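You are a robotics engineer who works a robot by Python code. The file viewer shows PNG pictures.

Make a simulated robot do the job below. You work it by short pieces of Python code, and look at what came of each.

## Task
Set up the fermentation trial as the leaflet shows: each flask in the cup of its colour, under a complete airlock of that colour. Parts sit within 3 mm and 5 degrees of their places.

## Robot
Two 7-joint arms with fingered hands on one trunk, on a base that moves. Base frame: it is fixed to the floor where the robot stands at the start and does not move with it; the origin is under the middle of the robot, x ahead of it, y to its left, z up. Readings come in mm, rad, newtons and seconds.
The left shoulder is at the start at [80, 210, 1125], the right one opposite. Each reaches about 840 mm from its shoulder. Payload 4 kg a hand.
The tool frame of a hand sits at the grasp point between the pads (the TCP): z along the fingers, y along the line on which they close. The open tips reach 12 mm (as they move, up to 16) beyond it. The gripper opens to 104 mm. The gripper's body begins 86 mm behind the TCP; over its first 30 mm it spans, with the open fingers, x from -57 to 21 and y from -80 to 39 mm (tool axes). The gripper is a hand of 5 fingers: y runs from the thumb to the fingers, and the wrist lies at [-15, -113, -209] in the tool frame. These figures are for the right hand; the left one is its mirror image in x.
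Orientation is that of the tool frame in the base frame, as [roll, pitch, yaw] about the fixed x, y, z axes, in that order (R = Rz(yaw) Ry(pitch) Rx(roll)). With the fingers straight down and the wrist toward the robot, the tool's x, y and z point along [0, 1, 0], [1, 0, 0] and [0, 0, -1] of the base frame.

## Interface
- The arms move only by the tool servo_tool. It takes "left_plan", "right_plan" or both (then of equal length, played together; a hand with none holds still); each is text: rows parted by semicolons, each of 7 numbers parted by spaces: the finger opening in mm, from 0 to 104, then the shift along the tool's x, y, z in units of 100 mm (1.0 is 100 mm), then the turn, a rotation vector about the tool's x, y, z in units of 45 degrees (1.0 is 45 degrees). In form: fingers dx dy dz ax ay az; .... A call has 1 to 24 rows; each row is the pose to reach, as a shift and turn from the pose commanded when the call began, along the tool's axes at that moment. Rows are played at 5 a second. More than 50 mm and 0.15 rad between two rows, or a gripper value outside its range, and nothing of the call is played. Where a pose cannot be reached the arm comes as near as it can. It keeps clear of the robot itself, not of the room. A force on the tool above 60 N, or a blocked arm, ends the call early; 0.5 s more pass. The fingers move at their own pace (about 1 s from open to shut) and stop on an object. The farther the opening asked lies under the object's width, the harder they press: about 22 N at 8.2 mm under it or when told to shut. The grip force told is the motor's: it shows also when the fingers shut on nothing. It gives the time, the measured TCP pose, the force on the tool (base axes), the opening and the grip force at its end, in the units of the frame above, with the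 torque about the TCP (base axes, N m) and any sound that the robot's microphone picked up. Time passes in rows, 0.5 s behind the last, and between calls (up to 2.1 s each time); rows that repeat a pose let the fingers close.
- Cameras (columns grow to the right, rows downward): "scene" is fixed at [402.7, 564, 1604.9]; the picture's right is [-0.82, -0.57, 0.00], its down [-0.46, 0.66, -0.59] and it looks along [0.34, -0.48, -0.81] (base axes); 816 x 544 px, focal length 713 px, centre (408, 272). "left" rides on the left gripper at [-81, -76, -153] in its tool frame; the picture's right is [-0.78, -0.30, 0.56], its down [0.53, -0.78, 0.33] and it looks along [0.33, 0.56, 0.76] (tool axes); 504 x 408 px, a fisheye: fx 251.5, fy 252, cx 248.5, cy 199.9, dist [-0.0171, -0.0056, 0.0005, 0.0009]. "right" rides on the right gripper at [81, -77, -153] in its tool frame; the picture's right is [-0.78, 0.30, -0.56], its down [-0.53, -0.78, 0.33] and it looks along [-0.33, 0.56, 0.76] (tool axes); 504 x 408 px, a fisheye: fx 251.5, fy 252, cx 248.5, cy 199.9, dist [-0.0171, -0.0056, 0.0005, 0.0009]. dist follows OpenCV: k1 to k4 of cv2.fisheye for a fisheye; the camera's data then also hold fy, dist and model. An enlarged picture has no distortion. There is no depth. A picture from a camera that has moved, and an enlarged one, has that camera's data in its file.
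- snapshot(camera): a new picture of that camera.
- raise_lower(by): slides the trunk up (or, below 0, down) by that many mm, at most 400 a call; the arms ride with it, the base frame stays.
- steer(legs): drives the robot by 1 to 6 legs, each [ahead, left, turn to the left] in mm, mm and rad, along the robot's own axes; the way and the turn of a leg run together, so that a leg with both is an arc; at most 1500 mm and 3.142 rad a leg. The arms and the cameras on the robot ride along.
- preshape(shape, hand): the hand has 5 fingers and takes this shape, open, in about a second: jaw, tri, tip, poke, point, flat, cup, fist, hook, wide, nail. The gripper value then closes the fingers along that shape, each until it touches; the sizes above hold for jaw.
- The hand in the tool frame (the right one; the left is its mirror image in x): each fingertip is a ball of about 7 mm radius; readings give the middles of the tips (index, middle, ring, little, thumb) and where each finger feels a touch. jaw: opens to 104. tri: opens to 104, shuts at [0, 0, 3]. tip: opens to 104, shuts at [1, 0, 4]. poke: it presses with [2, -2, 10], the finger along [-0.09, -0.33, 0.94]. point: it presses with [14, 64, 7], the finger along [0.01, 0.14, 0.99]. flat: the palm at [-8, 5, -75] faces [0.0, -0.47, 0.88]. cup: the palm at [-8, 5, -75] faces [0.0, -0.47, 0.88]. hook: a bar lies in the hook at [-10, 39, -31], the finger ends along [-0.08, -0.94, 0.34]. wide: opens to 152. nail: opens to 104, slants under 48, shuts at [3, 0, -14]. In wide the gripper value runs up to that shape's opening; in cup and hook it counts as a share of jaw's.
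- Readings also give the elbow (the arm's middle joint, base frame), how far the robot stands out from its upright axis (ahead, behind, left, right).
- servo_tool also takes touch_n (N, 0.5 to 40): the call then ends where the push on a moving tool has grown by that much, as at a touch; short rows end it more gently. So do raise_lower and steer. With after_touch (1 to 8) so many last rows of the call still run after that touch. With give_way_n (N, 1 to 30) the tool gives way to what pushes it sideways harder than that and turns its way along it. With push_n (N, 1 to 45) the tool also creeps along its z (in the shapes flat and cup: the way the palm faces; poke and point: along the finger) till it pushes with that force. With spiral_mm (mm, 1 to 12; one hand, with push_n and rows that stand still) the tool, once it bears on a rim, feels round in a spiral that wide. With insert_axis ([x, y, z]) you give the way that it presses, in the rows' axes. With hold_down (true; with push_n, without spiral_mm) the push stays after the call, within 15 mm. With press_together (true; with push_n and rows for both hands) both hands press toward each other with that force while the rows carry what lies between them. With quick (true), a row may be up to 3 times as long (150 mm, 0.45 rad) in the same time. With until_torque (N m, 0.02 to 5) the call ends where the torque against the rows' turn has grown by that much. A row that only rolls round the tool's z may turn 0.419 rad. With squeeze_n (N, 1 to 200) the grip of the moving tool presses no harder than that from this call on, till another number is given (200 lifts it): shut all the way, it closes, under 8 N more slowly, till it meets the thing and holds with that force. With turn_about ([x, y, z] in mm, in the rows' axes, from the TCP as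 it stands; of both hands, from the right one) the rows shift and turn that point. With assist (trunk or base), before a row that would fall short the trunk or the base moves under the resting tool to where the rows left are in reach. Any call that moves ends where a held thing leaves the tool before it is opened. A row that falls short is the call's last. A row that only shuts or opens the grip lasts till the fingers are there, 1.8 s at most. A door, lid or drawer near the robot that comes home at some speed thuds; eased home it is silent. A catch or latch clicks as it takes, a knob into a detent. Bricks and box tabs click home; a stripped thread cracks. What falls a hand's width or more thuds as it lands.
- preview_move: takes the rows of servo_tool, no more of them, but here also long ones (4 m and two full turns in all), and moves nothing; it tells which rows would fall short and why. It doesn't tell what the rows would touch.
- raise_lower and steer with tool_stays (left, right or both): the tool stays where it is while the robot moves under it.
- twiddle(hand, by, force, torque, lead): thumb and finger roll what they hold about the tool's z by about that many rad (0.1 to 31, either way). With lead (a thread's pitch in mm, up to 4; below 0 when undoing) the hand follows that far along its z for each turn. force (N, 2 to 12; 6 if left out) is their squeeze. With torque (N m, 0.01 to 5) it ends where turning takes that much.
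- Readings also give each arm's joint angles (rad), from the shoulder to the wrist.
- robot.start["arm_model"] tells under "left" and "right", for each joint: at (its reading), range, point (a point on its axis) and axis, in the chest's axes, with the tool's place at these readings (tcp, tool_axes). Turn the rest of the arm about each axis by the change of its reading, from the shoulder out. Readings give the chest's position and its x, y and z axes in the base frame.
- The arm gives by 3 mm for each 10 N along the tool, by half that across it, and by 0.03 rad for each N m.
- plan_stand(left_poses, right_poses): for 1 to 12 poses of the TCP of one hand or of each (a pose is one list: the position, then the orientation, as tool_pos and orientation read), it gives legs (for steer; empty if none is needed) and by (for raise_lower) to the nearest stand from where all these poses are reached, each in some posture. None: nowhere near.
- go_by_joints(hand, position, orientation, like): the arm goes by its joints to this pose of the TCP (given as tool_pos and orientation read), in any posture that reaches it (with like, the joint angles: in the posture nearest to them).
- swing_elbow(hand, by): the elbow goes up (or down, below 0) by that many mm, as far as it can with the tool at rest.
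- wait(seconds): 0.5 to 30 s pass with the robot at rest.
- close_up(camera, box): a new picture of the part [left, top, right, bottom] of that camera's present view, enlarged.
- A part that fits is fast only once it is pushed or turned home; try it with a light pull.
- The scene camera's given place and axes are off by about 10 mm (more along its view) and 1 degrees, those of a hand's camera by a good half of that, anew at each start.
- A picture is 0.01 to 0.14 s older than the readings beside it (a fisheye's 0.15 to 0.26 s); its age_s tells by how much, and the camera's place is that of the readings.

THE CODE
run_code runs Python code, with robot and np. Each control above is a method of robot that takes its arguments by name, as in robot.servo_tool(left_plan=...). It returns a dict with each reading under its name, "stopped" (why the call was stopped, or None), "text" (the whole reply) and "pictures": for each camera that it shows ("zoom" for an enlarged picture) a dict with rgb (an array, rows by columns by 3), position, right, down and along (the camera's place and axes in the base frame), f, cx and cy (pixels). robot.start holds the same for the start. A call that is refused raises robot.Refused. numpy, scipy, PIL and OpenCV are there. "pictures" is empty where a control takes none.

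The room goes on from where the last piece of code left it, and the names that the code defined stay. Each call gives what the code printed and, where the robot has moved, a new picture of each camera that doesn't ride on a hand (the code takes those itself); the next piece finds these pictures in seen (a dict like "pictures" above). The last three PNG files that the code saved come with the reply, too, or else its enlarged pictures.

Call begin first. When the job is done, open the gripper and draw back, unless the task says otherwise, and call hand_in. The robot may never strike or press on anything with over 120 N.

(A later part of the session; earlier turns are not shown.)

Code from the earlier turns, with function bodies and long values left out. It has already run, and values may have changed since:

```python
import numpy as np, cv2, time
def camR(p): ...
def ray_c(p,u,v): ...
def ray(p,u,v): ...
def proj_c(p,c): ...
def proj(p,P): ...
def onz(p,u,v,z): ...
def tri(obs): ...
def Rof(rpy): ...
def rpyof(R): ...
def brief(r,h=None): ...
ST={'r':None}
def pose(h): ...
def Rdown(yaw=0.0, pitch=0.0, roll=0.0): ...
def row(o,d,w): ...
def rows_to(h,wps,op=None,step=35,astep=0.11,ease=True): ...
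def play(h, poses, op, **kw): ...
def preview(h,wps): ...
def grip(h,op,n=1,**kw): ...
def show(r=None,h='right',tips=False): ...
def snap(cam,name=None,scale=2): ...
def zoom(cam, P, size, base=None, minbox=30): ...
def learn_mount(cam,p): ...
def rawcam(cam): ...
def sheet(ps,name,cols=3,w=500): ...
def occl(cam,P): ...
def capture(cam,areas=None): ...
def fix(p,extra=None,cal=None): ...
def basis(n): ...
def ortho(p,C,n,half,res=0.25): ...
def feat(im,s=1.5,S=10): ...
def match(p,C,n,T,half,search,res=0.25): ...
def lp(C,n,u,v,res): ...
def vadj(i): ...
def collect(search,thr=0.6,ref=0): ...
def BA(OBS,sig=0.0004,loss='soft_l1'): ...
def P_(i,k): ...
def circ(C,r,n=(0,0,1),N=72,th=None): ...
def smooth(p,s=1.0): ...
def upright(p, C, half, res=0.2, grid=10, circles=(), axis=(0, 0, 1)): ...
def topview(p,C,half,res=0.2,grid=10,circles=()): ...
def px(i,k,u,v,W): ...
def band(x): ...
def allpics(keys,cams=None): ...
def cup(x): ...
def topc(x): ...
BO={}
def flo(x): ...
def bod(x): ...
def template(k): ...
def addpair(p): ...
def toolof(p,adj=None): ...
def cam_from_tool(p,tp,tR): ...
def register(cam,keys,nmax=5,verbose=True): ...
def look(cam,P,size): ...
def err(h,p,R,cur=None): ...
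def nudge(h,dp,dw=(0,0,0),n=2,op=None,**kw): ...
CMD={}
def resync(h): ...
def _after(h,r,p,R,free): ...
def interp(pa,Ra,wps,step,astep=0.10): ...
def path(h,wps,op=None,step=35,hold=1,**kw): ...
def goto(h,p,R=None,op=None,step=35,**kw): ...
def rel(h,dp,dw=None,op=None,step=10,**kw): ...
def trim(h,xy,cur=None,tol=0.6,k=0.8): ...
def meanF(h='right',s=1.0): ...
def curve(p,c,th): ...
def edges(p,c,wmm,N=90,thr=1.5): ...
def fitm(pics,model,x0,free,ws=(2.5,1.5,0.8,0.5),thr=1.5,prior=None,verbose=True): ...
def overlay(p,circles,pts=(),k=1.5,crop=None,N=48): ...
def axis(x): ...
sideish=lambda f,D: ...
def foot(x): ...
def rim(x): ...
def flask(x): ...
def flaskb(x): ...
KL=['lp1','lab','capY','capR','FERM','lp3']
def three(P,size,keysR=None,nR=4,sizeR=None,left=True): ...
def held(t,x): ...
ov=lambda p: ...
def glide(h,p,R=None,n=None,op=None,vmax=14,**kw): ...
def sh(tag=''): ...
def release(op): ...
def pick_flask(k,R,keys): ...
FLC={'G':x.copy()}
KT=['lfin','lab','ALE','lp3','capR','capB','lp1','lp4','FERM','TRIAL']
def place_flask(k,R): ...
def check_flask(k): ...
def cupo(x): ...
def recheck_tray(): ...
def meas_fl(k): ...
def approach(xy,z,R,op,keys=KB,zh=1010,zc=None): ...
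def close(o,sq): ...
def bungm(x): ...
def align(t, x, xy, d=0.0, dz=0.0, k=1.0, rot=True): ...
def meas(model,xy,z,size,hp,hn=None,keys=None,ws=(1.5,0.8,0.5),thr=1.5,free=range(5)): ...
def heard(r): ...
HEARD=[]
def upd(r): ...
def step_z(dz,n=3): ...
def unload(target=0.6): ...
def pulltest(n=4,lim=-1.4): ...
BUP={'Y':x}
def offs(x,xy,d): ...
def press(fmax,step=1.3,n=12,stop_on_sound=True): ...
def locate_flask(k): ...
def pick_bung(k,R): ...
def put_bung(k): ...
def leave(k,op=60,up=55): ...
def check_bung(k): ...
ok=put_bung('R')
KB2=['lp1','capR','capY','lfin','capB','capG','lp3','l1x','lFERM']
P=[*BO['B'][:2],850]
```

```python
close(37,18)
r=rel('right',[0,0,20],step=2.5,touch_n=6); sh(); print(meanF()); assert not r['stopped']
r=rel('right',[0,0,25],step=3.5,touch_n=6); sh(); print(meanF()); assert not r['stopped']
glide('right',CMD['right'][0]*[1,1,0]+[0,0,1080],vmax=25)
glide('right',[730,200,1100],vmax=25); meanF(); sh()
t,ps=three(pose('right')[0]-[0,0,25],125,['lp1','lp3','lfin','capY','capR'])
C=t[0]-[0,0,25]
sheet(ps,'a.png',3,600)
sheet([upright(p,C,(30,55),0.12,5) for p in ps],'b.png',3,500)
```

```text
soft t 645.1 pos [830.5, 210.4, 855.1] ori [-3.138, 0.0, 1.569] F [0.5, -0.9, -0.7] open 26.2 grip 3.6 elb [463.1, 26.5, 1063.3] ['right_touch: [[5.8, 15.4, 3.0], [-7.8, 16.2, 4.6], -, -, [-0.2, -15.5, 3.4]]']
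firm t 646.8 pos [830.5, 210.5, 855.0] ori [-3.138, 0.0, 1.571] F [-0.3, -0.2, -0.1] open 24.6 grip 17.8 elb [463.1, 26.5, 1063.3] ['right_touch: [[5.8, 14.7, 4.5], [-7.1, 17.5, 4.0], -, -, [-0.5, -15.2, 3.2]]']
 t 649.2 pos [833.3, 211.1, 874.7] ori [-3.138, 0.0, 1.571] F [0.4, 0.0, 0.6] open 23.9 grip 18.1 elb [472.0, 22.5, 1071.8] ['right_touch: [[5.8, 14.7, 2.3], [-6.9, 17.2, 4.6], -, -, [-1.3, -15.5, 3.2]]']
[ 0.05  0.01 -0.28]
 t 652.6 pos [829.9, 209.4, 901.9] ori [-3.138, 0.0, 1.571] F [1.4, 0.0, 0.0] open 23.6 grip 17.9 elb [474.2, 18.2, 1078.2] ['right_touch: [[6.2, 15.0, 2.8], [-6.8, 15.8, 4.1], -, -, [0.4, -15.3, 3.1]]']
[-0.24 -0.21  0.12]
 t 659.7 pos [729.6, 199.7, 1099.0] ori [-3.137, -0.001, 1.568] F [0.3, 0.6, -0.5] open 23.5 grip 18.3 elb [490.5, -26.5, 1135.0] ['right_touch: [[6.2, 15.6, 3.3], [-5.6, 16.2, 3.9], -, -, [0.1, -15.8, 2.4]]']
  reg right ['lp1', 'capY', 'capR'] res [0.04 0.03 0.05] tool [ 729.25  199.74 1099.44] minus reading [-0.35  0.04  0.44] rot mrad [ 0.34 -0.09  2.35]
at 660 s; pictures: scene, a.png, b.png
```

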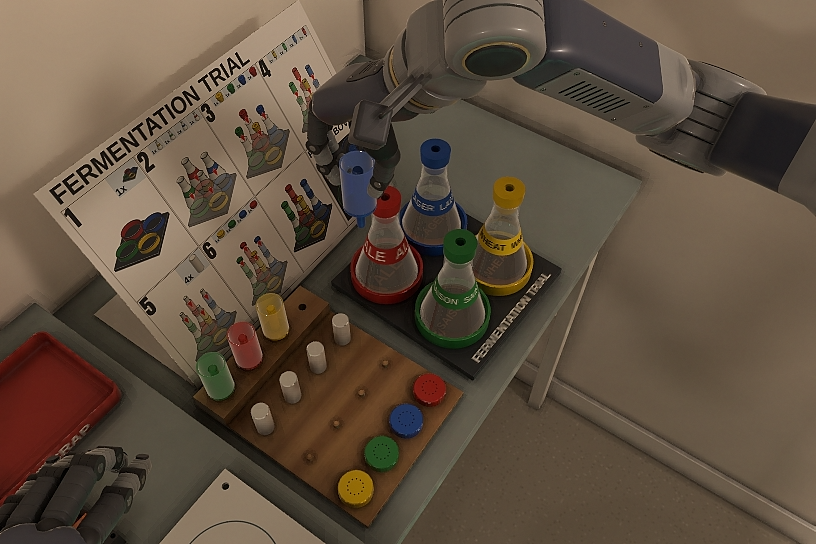

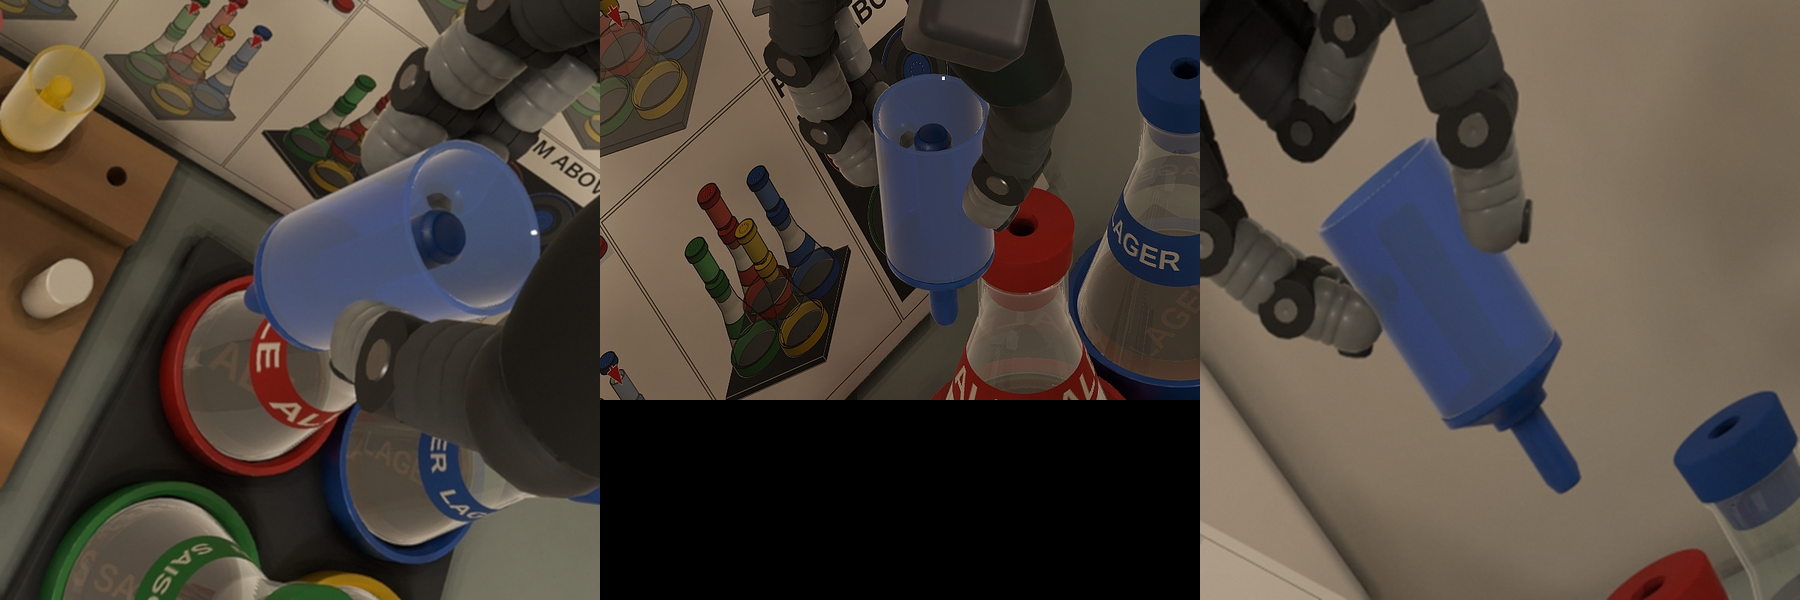

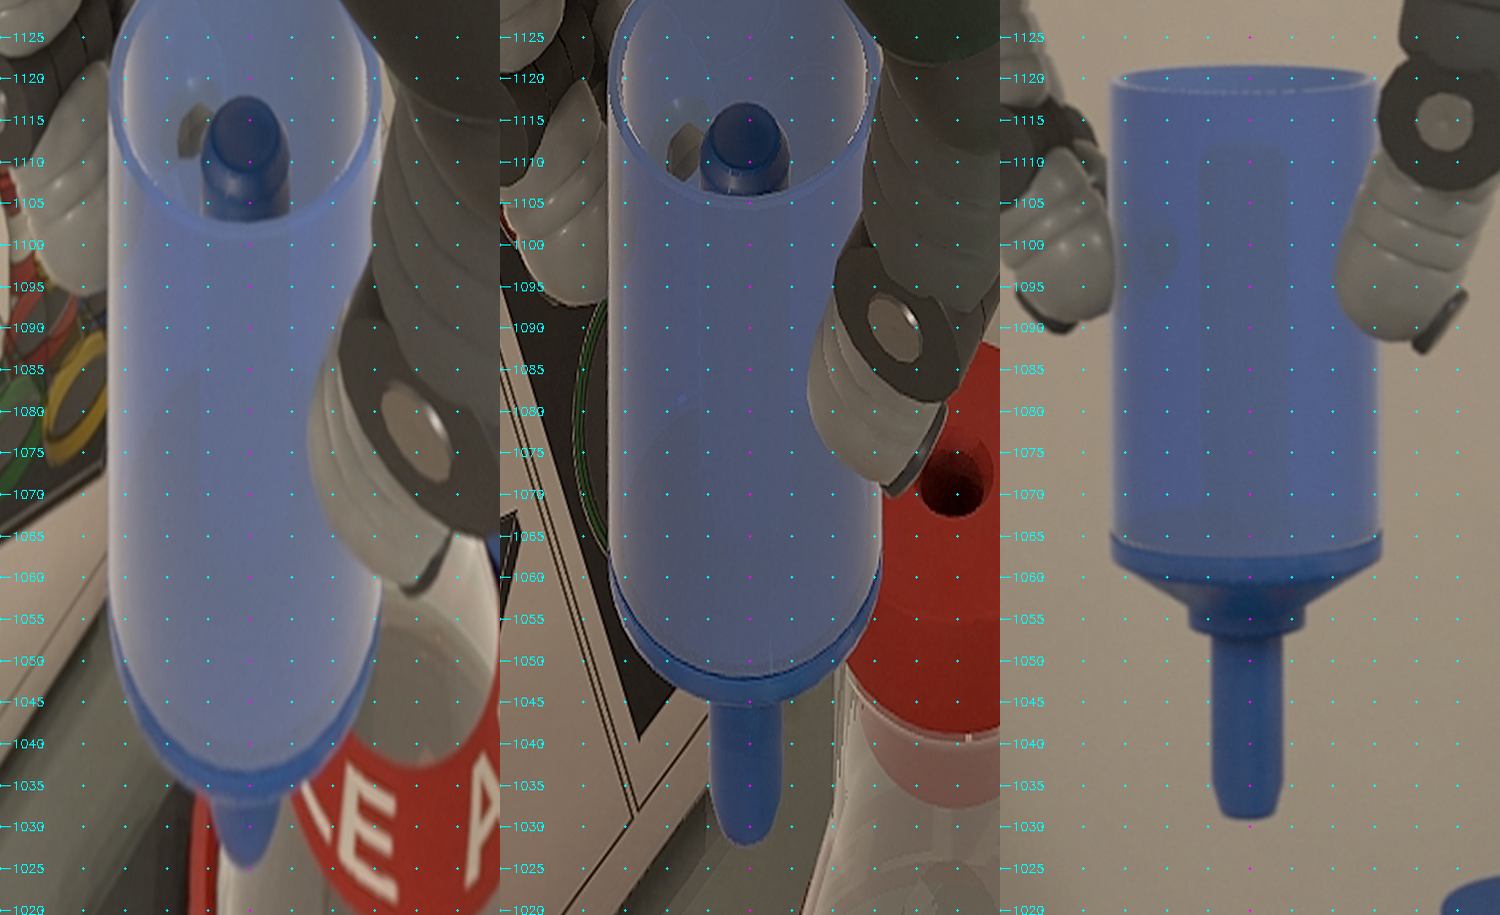

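```python
lib16=r'''
def bodym(x):
    n=axis(x); o=np.array(x[:3]); g=x[5:] if len(x)>5 else BD
    return [(o,g[0],n,lambda f,D:f<0.1),(o-g[1]*n,g[2],n,lambda f,D:f>0.0),(o-g[3]*n,g[4],n,lambda f,D:f>0.0)]
'''
open('lib16.py','w').write(lib16); exec(lib16)
x=fitm(ps,bodym,[*t[0][:2],1120,0,0,16.45,57.2,16.45,88.4,3.2],range(10),ws=(1.2,0.8,0.5),thr=1.5); BD=x[5:]; print(held(t,x))
ims=[overlay(p,bodym(x)) for p in ps]
hp,hn=held(t,x)
f=BUP['B'][:2]; R=Rdown(0)
glide('right',[*f,1100],R,vmax=25); glide('right',[*(f-(R@hp)[:2]),954+10+88.4+hp[2]],R); sh()
t,ps,x=meas(bodym,f,1000,135,hp,hn); print(held(t,x),'tip off',offs(x,f,88))
def hole(k):
    f=BUP[k][:2]; pb=[look(c,[*f,950],75) for c in ('right','scene','left')]
    xb=fitm(pb,bungm,[*f,954,0,0],range(3),ws=(1.5,0.8,0.5)); BUP[k]=xb; return pb,xb
pb,xb=hole('B')
sheet(ims+[overlay(p,bodym(x)+bungm(xb)[:2]) for p in ps],'a.png',3,600)
```

```text
fit [ 730.55  199.33 1119.67    0.56   -0.46   16.46   56.87   16.54   87.72    3.57] n 394 med 0.07 in 0.82
(array([ -0.38,   1.21, -20.23]), array([-0.01,  0.01, -1.  ]))
 t 666.4 pos [772.7, -6.0, 1032.5] ori [-3.136, -0.001, 1.569] F [-0.1, 0.5, 0.2] open 23.4 grip 17.9 elb [397.4, -73.4, 1100.3] ['right_touch: [[6.0, 15.1, 3.9], [-6.0, 17.0, 4.8], -, -, [0.0, -15.4, 3.0]]']
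  reg right ['lfin', 'lab', 'lp3', 'lp1'] res [0.05 0.04 0.12 0.04] tool [ 771.77   -5.28 1032.49] minus reading [-1.03  0.62 -0.11] rot mrad [-0.17  0.79  1.24]
  fit [ 774.16   -5.62 1052.49    1.67    0.56] n 407 med 0.10 in 0.82
(array([ -0.32,   2.31, -20.01]), array([ 0.01,  0.02, -1.  ])) tip off [-0.28 -0.44]
  fit [771.96  -6.11 953.91   0.     0.  ] n 697 med 0.10 in 0.81
at 667 s; pictures: scene, a.png
```

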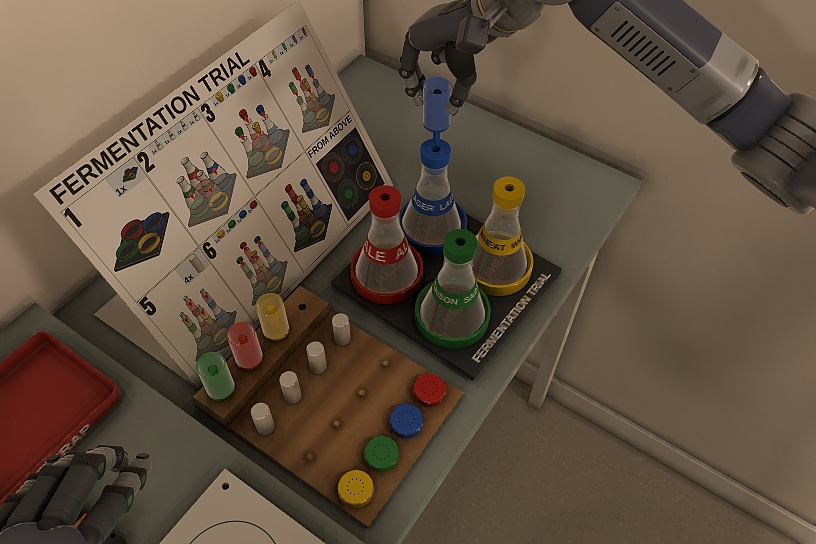

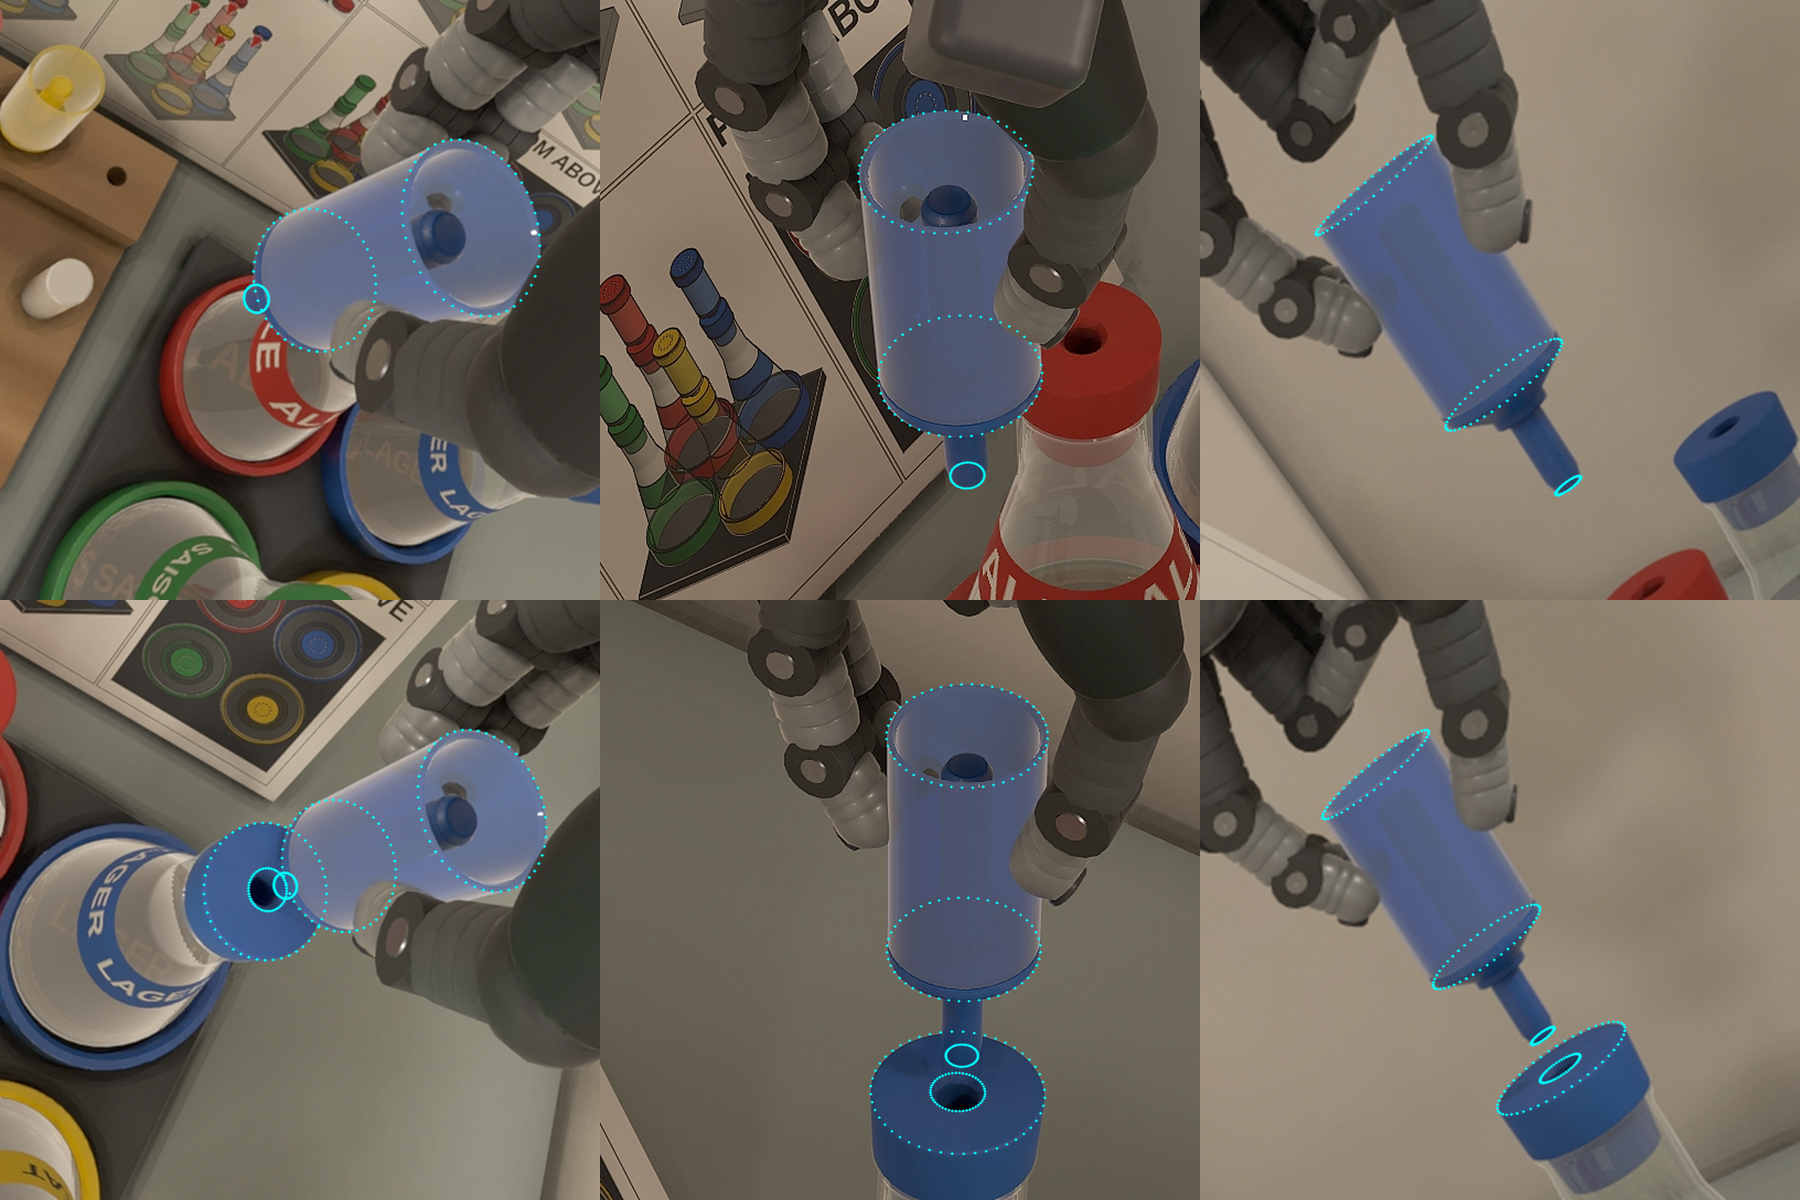

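```python
f=xb[:2]; hp,hn=held(t,x)
align(t,x,f,88,dz=-6)
t,ps,x=meas(bodym,f,1000,135,hp,hn); hp,hn=held(t,x); e=offs(x,f,88); print(hp,hn,'tip off',e,'tip gap',x[2]-88.3-954)
if np.linalg.norm(e)>1.0:
    rel('right',[-0.8*e[0],-0.8*e[1],0]); t,ps,x=meas(bodym,f,1000,135,hp,hn); hp,hn=held(t,x); e=offs(x,f,88); print(hp,hn,'tip off',e)
r=rel('right',[-0.6*e[0],-0.6*e[1],-(x[2]-88.3-954)-7],step=1.2,touch_n=4); sh(); print(meanF())
t,ps,x=meas(bodym,f,990,135,hp,hn); hp,hn=held(t,x); e=offs(x,f,80); print(hp,hn,'off',e,'tip gap',x[2]-88.3-954)
sheet([overlay(p,bodym(x)+bungm(xb)[:2]) for p in ps],'a.png',3,600)
```

```text
reg right ['lfin', 'lab', 'lp3', 'lp1'] res [0.03 0.06 0.09 0.01] tool [ 770.57   -5.97 1025.43] minus reading [ 0.37  0.23 -0.97] rot mrad [ 0.08  0.24 -0.43]
  fit [ 772.12   -6.42 1045.72   -0.39   -0.21] n 408 med 0.09 in 0.81
[ -0.19   2.16 -20.23] [ 0.01  0.02 -1.  ] tip off [0.76 0.02] tip gap 3.4152577487884628
 t 671.3 pos [768.8, -6.9, 1015.5] ori [3.111, -0.013, 1.577] F [-0.4, -0.9, -0.3] open 23.5 grip 18.9 elb [386.8, -70.7, 1085.0] ['right_touch: [[5.6, 15.0, 3.3], [-6.5, 16.5, 3.8], -, -, [-0.3, -14.9, 3.2]]']
[ 0.24 -0.08  0.07]
  reg right ['lfin', 'lab', 'lp3', 'lp1'] res [0.05 0.04 0.08 0.02] tool [ 769.18   -5.87 1015.48] minus reading [ 0.38  0.93 -0.12] rot mrad [-0.27  0.07 -0.72]
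  fit [ 770.59   -6.17 1035.61   -0.83    0.05] n 390 med 0.15 in 0.65
[ -0.05   2.03 -20.08] [ 0.01  0.02 -1.  ] off [-0.22 -0.14] tip gap -6.690376342033005
at 673 s; pictures: scene, a.png
```

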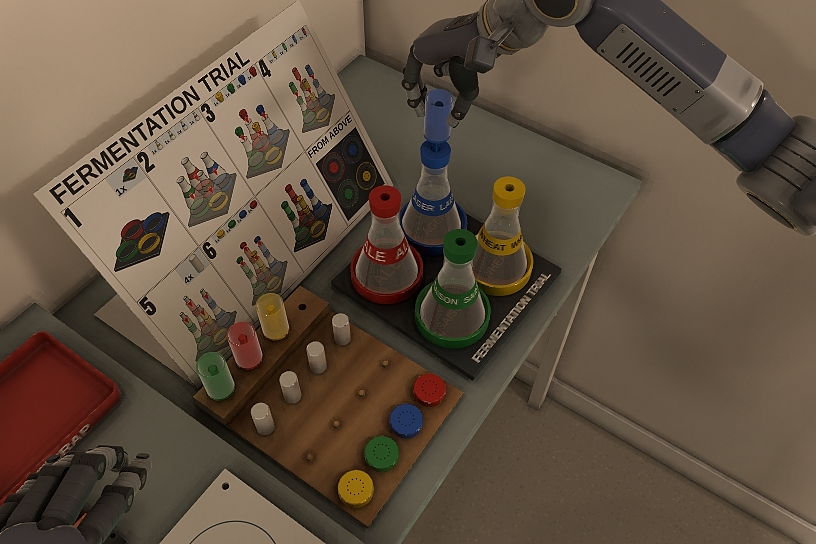

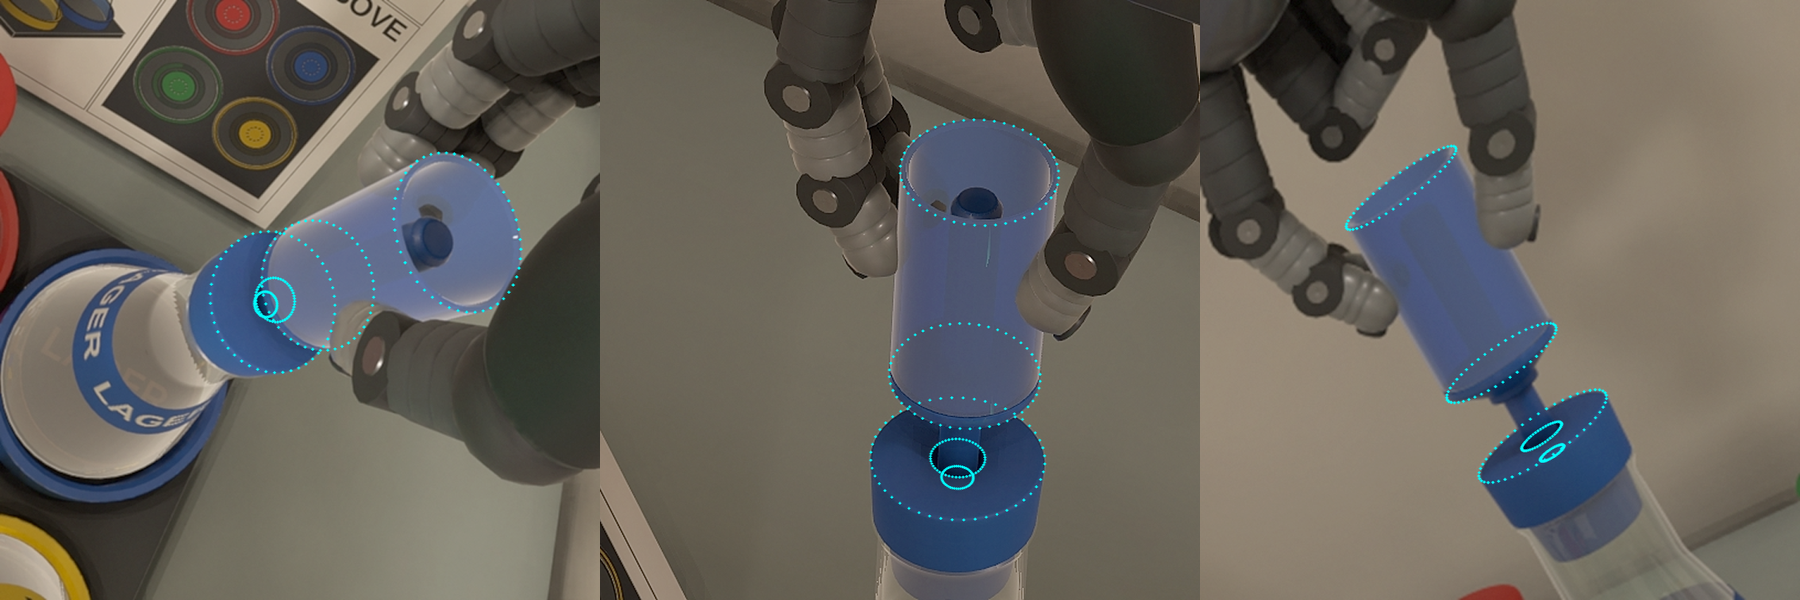

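```python
def bodyt(x): return bodym(x)[:2]
e=offs(x,f,24)
r=rel('right',[-0.7*e[0],-0.7*e[1],-(x[2]-1023)],step=1.2,touch_n=4); sh(); print(meanF())
t,ps,x=meas(bodyt,f,985,120,hp,hn); hp,hn=held(t,x); e=offs(x,f,24); print(hp,hn,'off',e)
assert not r['stopped']
r=rel('right',[-0.7*e[0],-0.7*e[1],-(x[2]-1020.5)],step=1.0); print(meanF())
ok=press(17); print('snapped',ok); sh()
t,ps,x=meas(bodyt,f,985,120,hp,hn); print(held(t,x),'off',offs(x,f,24))
sheet([overlay(p,bodyt(x)+bungm(xb)[:1]) for p in ps],'a.png',3,600)
```

```text
t 675.8 pos [770.7, -5.9, 1001.8] ori [3.111, -0.013, 1.577] F [-0.7, 0.1, 0.9] open 23.7 grip 18.4 elb [381.0, -65.7, 1078.1] ['right_touch: [[5.4, 14.8, 3.2], [-6.6, 16.1, 4.2], -, -, [0.2, -14.9, 3.2]]']
[-0.76 -0.09 -0.29]
  reg right ['lfin', 'lab', 'lp3', 'lp1'] res [0.07 0.07 0.08 0.03] tool [ 770.53   -6.06 1002.89] minus reading [ 1.03  0.04 -0.11] rot mrad [ 0.1  -0.34 -0.4 ]
  fit [ 771.4    -6.14 1023.18   -0.76    0.14] n 270 med 0.07 in 0.83
[  0.17   1.45 -20.26] [ 0.02  0.02 -1.  ] off [-0.25 -0.09]
[-0.28 -0.09 -0.01]
  dz -1.3 z 999.9 F [-0.36 -0.06  1.24]
  >>> 681.9 ['heard: snap']
  dz -1.3 z 999.9 F [-0.16 -0.45  3.33]
snapped True
 t 682.6 pos [770.6, -5.6, 999.9] ori [3.113, -0.013, 1.576] F [-0.4, -0.5, 2.7] open 23.0 grip 17.6 elb [378.8, -64.0, 1074.2] ['right_touch: [[7.4, 13.8, 3.4], [-6.9, 16.2, 3.8], -, -, [-0.9, -15.2, 2.9]]']
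  reg right ['lfin', 'lab', 'lp3', 'lp1'] res [0.03 0.06 0.11 0.  ] tool [770.44  -5.76 999.17] minus reading [-0.16 -0.16 -0.73] rot mrad [-0.78 -1.51  0.36]
  fit [ 771.94   -5.81 1019.72   -0.19    0.3 ] n 270 med 0.09 in 0.83
(array([  0.2 ,   2.12, -20.49]), array([ 0.02,  0.03, -1.  ])) off [0.06 0.18]
at 683 s; pictures: scene, a.png
```

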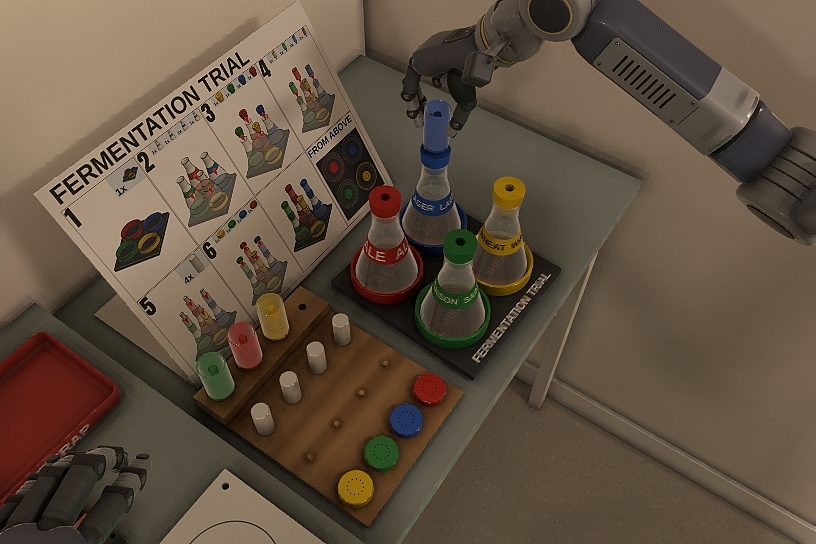

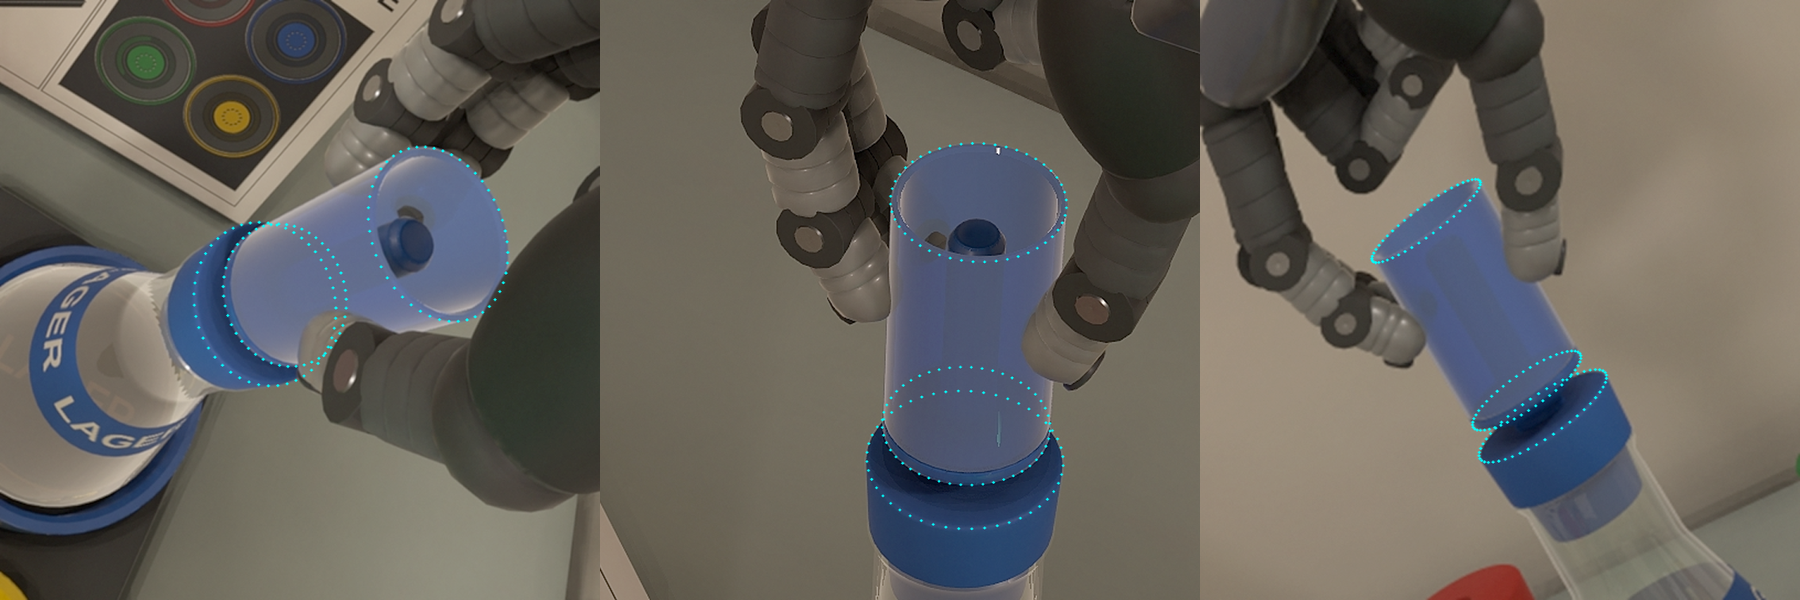

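```python
lib17=r'''
BOP={}
def leave(k,op=56,up=60):
    unload(1.8); release(op); resync('right'); glide('right',CMD['right'][0]+[0,0,up]); glide('right',CMD['right'][0]+[0,0,5],Rdown(0)); sh()
def check_body(k):
    t,ps=locate_flask(k); f=FLC[k][:2]; ps=[look(c,[*f,985],125) for c in ('right','scene','left')]
    x=fitm(ps,bodyt,[*f,1019.8,0,0],range(5),ws=(1.5,0.8,0.5)); BOP[k]=x
    return [overlay(p,bodyt(x)) for p in ps if p is not None]
def pick_body(k,R):
    t=approach(BO[k][:2],855.5,R,50,KB2,zh=1065,zc=900)
    close(37,18)
    r=rel('right',[0,0,20],step=2.5,touch_n=6); assert not r['stopped']
    r=rel('right',[0,0,25],step=3.5,touch_n=6); sh(); assert not r['stopped'] and ST['r']['right_opening']>18
    glide('right',CMD['right'][0]*[1,1,0]+[0,0,1115],vmax=25)
def put_body(k):
    f=FLC[k][:2]; R=Rdown(0); hp=np.array([-0.3,1.8,-20.2]); BUP[k][:2]=f
    glide('right',[*f,1115],R,vmax=25); glide('right',[*(f-(R@hp)[:2]),954+12+88.4+hp[2]],R); sh()
    t,ps,x=meas(bodym,f,1000,135,hp,ws=(3,2,1.2,0.8,0.5)); hp,hn=held(t,x); print('held',hp,hn)
    put_body.ps=ps; put_body.x=x; assert fitm.q[2]>0.62
    pb,xb=hole(k); assert np.linalg.norm(xb[:2]-f)<1.2; f=xb[:2]
    align(t,x,f,88,dz=-(x[2]-88.3-954-4))
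    for i in range(3):
        t,ps,x=meas(bodym,f,1000,135,hp,hn); hp,hn=held(t,x); e=offs(x,f,88); print('tip off',e,'gap',x[2]-88.3-954)
        if np.linalg.norm(e)<1.0 and np.hypot(x[3],x[4])<1.2: break
        if i<2: align(t,x,f,88,k=0.8,rot=np.hypot(x[3],x[4])>=1.2)
    put_body.ps=ps; put_body.x=x; assert np.linalg.norm(e)<1.5
    r=rel('right',[-0.6*e[0],-0.6*e[1],-(x[2]-88.3-954)-7],step=1.2,touch_n=4); sh(); F=meanF(); print(F); assert not r['stopped'] and F[2]<2
    t,ps,x=meas(bodyt,f,990,125,hp,hn); hp,hn=held(t,x); e=offs(x,f,24); print('off',e); put_body.ps=ps; put_body.x=x; assert np.hypot(x[3],x[4])<3
    r=rel('right',[-0.7*e[0],-0.7*e[1],-(x[2]-1023)],step=1.2,touch_n=4); sh(); print(meanF()); assert not r['stopped']
    t,ps,x=meas(bodyt,f,985,120,hp,hn); hp,hn=held(t,x); e=offs(x,f,24); print('off',e)
    n0=len(HEARD)
    r=rel('right',[-0.7*e[0],-0.7*e[1],-(x[2]-1020.5)],step=1.0); print(meanF())
    ok=len(HEARD)>n0 or press(14); print('snapped',ok); sh(); return ok
'''
open('lib17.py','w').write(lib17); exec(lib17)
leave('B'); ims=check_body('B'); sheet(ims,'a.png',3,600)
pick_body('Y',Rdown(0))
ok=put_body('Y')
if ok:
    leave('Y'); sheet(ims+check_body('Y'),'a.png',3,600)
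```

```text
dz 1.1 z 1000.1 F [-0.84 -0.68  2.15]
  dz 0.7 z 1000.2 F [-0.03 -0.53  0.37]
 t 692.4 pos [770.0, -6.7, 1064.8] ori [3.137, 0.002, 1.57] F [-0.6, 0.1, 0.0] open 55.4 grip 0.0 elb [403.4, -79.5, 1114.3] []
  reg right ['lfin', 'lab', 'lp3', 'capR'] res [0.02 0.11 0.19 0.02] tool [ 769.95   -5.64 1064.26] minus reading [ 0.05  1.16 -0.74] rot mrad [ 0.75 -1.03  1.52]
  fit [772.13  -5.88 792.97   0.     0.  ] n 240 med 0.03 in 0.99
B flask off cup centre [1.49 0.92]
  fit [ 771.81   -5.78 1019.76   -0.31    0.28] n 278 med 0.06 in 0.85
  reg right ['lp1', 'l1x'] res [0.01 0.03] tool [830.74 261.24 899.  ] minus reading [ 0.34  0.14 -0.6 ] rot mrad [-0.06  0.34 -0.47]
  reg right ['lp1', 'l1x'] res [0.03 0.06] tool [830.87 260.89 856.62] minus reading [0.17 0.19 1.92] rot mrad [-1.23  0.1  -0.53]
  err [0.44 0.37 1.12]
 t 703.4 pos [830.7, 260.7, 854.7] ori [3.139, 0.003, 1.572] F [-0.5, -0.1, -0.1] open 48.8 grip 0.0 elb [484.5, 50.2, 1070.7] []
soft t 705.5 pos [830.9, 260.7, 854.9] ori [3.137, 0.003, 1.572] F [-0.4, -0.1, 0.4] open 24.3 grip 4.1 elb [484.5, 50.2, 1070.7] ['right_touch: [[6.3, 13.6, 5.1], [-5.7, 15.9, 4.4], -, -, [-0.1, -15.2, 3.0]]']
firm t 707.2 pos [830.8, 260.7, 854.9] ori [3.137, 0.003, 1.572] F [-0.5, 0.3, -0.6] open 22.9 grip 17.6 elb [484.5, 50.2, 1070.7] ['right_touch: [[6.7, 13.8, 3.9], [-5.4, 16.1, 4.2], -, -, [-0.3, -15.2, 2.7]]']
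 t 712.1 pos [830.8, 260.6, 902.1] ori [-3.14, -0.002, 1.571] F [0.3, -0.4, -0.1] open 22.9 grip 18.1 elb [491.9, 44.0, 1082.6] ['right_touch: [[5.9, 14.3, 4.0], [-6.7, 16.1, 4.0], -, -, [0.3, -15.4, 3.4]]']
 t 724.0 pos [659.9, -1.0, 1034.0] ori [-3.14, 0.005, 1.571] F [-0.1, 0.1, 0.2] open 22.0 grip 18.1 elb [317.6, -52.6, 1048.2] ['right_touch: [[6.4, 14.1, 3.8], [-7.4, 16.6, 3.9], -, -, [1.1, -16.3, 3.2]]']
  reg right ['lfin', 'lab', 'lp3', 'capR'] res [0.01 0.07 0.07 0.03] tool [ 660.34   -1.   1034.45] minus reading [0.44 0.1  0.35] rot mrad [ 1.11 -1.83 -0.23]
  fit [ 661.73   -1.86 1054.54    1.07   -0.02] n 408 med 0.11 in 0.81
held [ -0.94   1.39 -20.08] [-0.    0.02 -1.  ]
  fit [661.72  -1.94 953.88   0.     0.  ] n 690 med 0.10 in 0.78
  reg right ['lfin', 'lab', 'lp3', 'capR'] res [0.   0.1  0.07 0.02] tool [ 660.42   -0.84 1026.15] minus reading [ 0.92  0.16 -0.25] rot mrad [ 1.39 -0.63  1.26]
  fit [ 661.49   -1.71 1046.38    0.24   -0.1 ] n 406 med 0.13 in 0.79
tip off [-0.61  0.38] gap 4.079670490584249
 t 729.4 pos [660.7, -2.4, 1013.9] ori [3.127, 0.001, 1.569] F [0.2, -0.2, 0.0] open 21.9 grip 12.2 elb [305.8, -38.5, 1035.8] ['right_touch: [[6.2, 13.8, 4.3], [-5.9, 16.4, 4.5], -, -, [-2.2, -15.5, 2.8]]']
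[ 0.52  0.07 -0.14]
  reg right ['lfin', 'lab', 'lp3', 'capR'] res [0.03 0.09 0.08 0.02] tool [ 660.44   -1.34 1014.69] minus reading [-0.16  1.16  0.79] rot mrad [ 0.76 -0.48  1.31]
  fit [ 661.18   -2.77 1034.58   -0.33   -0.51] n 268 med 0.11 in 0.76
off [-0.4  -0.61]
 t 733.7 pos [662.1, -2.3, 1003.5] ori [3.128, 0.001, 1.569] F [-0.2, 0.0, -0.2] open 22.5 grip 17.3 elb [305.6, -33.2, 1031.4] ['right_touch: [[7.0, 13.8, 4.1], [-6.0, 16.2, 3.3], -, -, [0.2, -16.3, 3.1]]']
[-0.48 -0.16 -0.27]
  reg right ['lfin', 'lab', 'lp3', 'capR'] res [0.07 0.12 0.07 0.03] tool [ 661.72   -1.18 1003.17] minus reading [-0.38  1.12 -0.33] rot mrad [2.22 0.93 2.11]
  fit [ 662.47   -1.55 1023.24   -0.04    0.77] n 268 med 0.11 in 0.79
off [0.77 0.07]
[ 0.06 -0.12 -0.1 ]
  dz -1.3 z 1000.3 F [ 0.59  0.27 -0.08]
  >>> 739.6 ['heard: snap']
  dz -1.3 z 998.6 F [ 1.02 -0.12  3.82]
snapped True
 t 740.3 pos [661.7, -1.6, 998.6] ori [3.126, 0.001, 1.571] F [0.8, -0.3, 2.7] open 21.8 grip 17.8 elb [298.2, -25.6, 1029.0] ['right_touch: [[5.5, 14.1, 3.8], [-6.9, 15.9, 3.6], -, -, [0.8, -15.8, 2.8]]']
  dz 0.9 z 998.6 F [-0.1  -0.69  2.  ]
  dz 0.7 z 1000.2 F [ 0.39  0.06 -0.33]
 t 750.2 pos [661.0, -1.2, 1064.7] ori [3.141, -0.003, 1.57] F [1.1, -0.3, -0.4] open 54.3 grip 0.0 elb [334.1, -68.6, 1069.7] []
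  reg right ['lfin', 'lab', 'lp3', 'capR'] res [0.05 0.05 0.13 0.02] tool [ 661.06   -1.17 1064.14] minus reading [ 0.06 -0.07 -0.56] rot mrad [-0.67  1.46  0.42]
  fit [661.5   -0.87 792.9    0.     0.  ] n 235 med 0.06 in 0.97
Y flask off cup centre [0.95 0.08]
  fit [ 661.34   -0.98 1019.63   -0.15    0.11] n 279 med 0.07 in 0.89
at 751 s; pictures: scene, a.png
```

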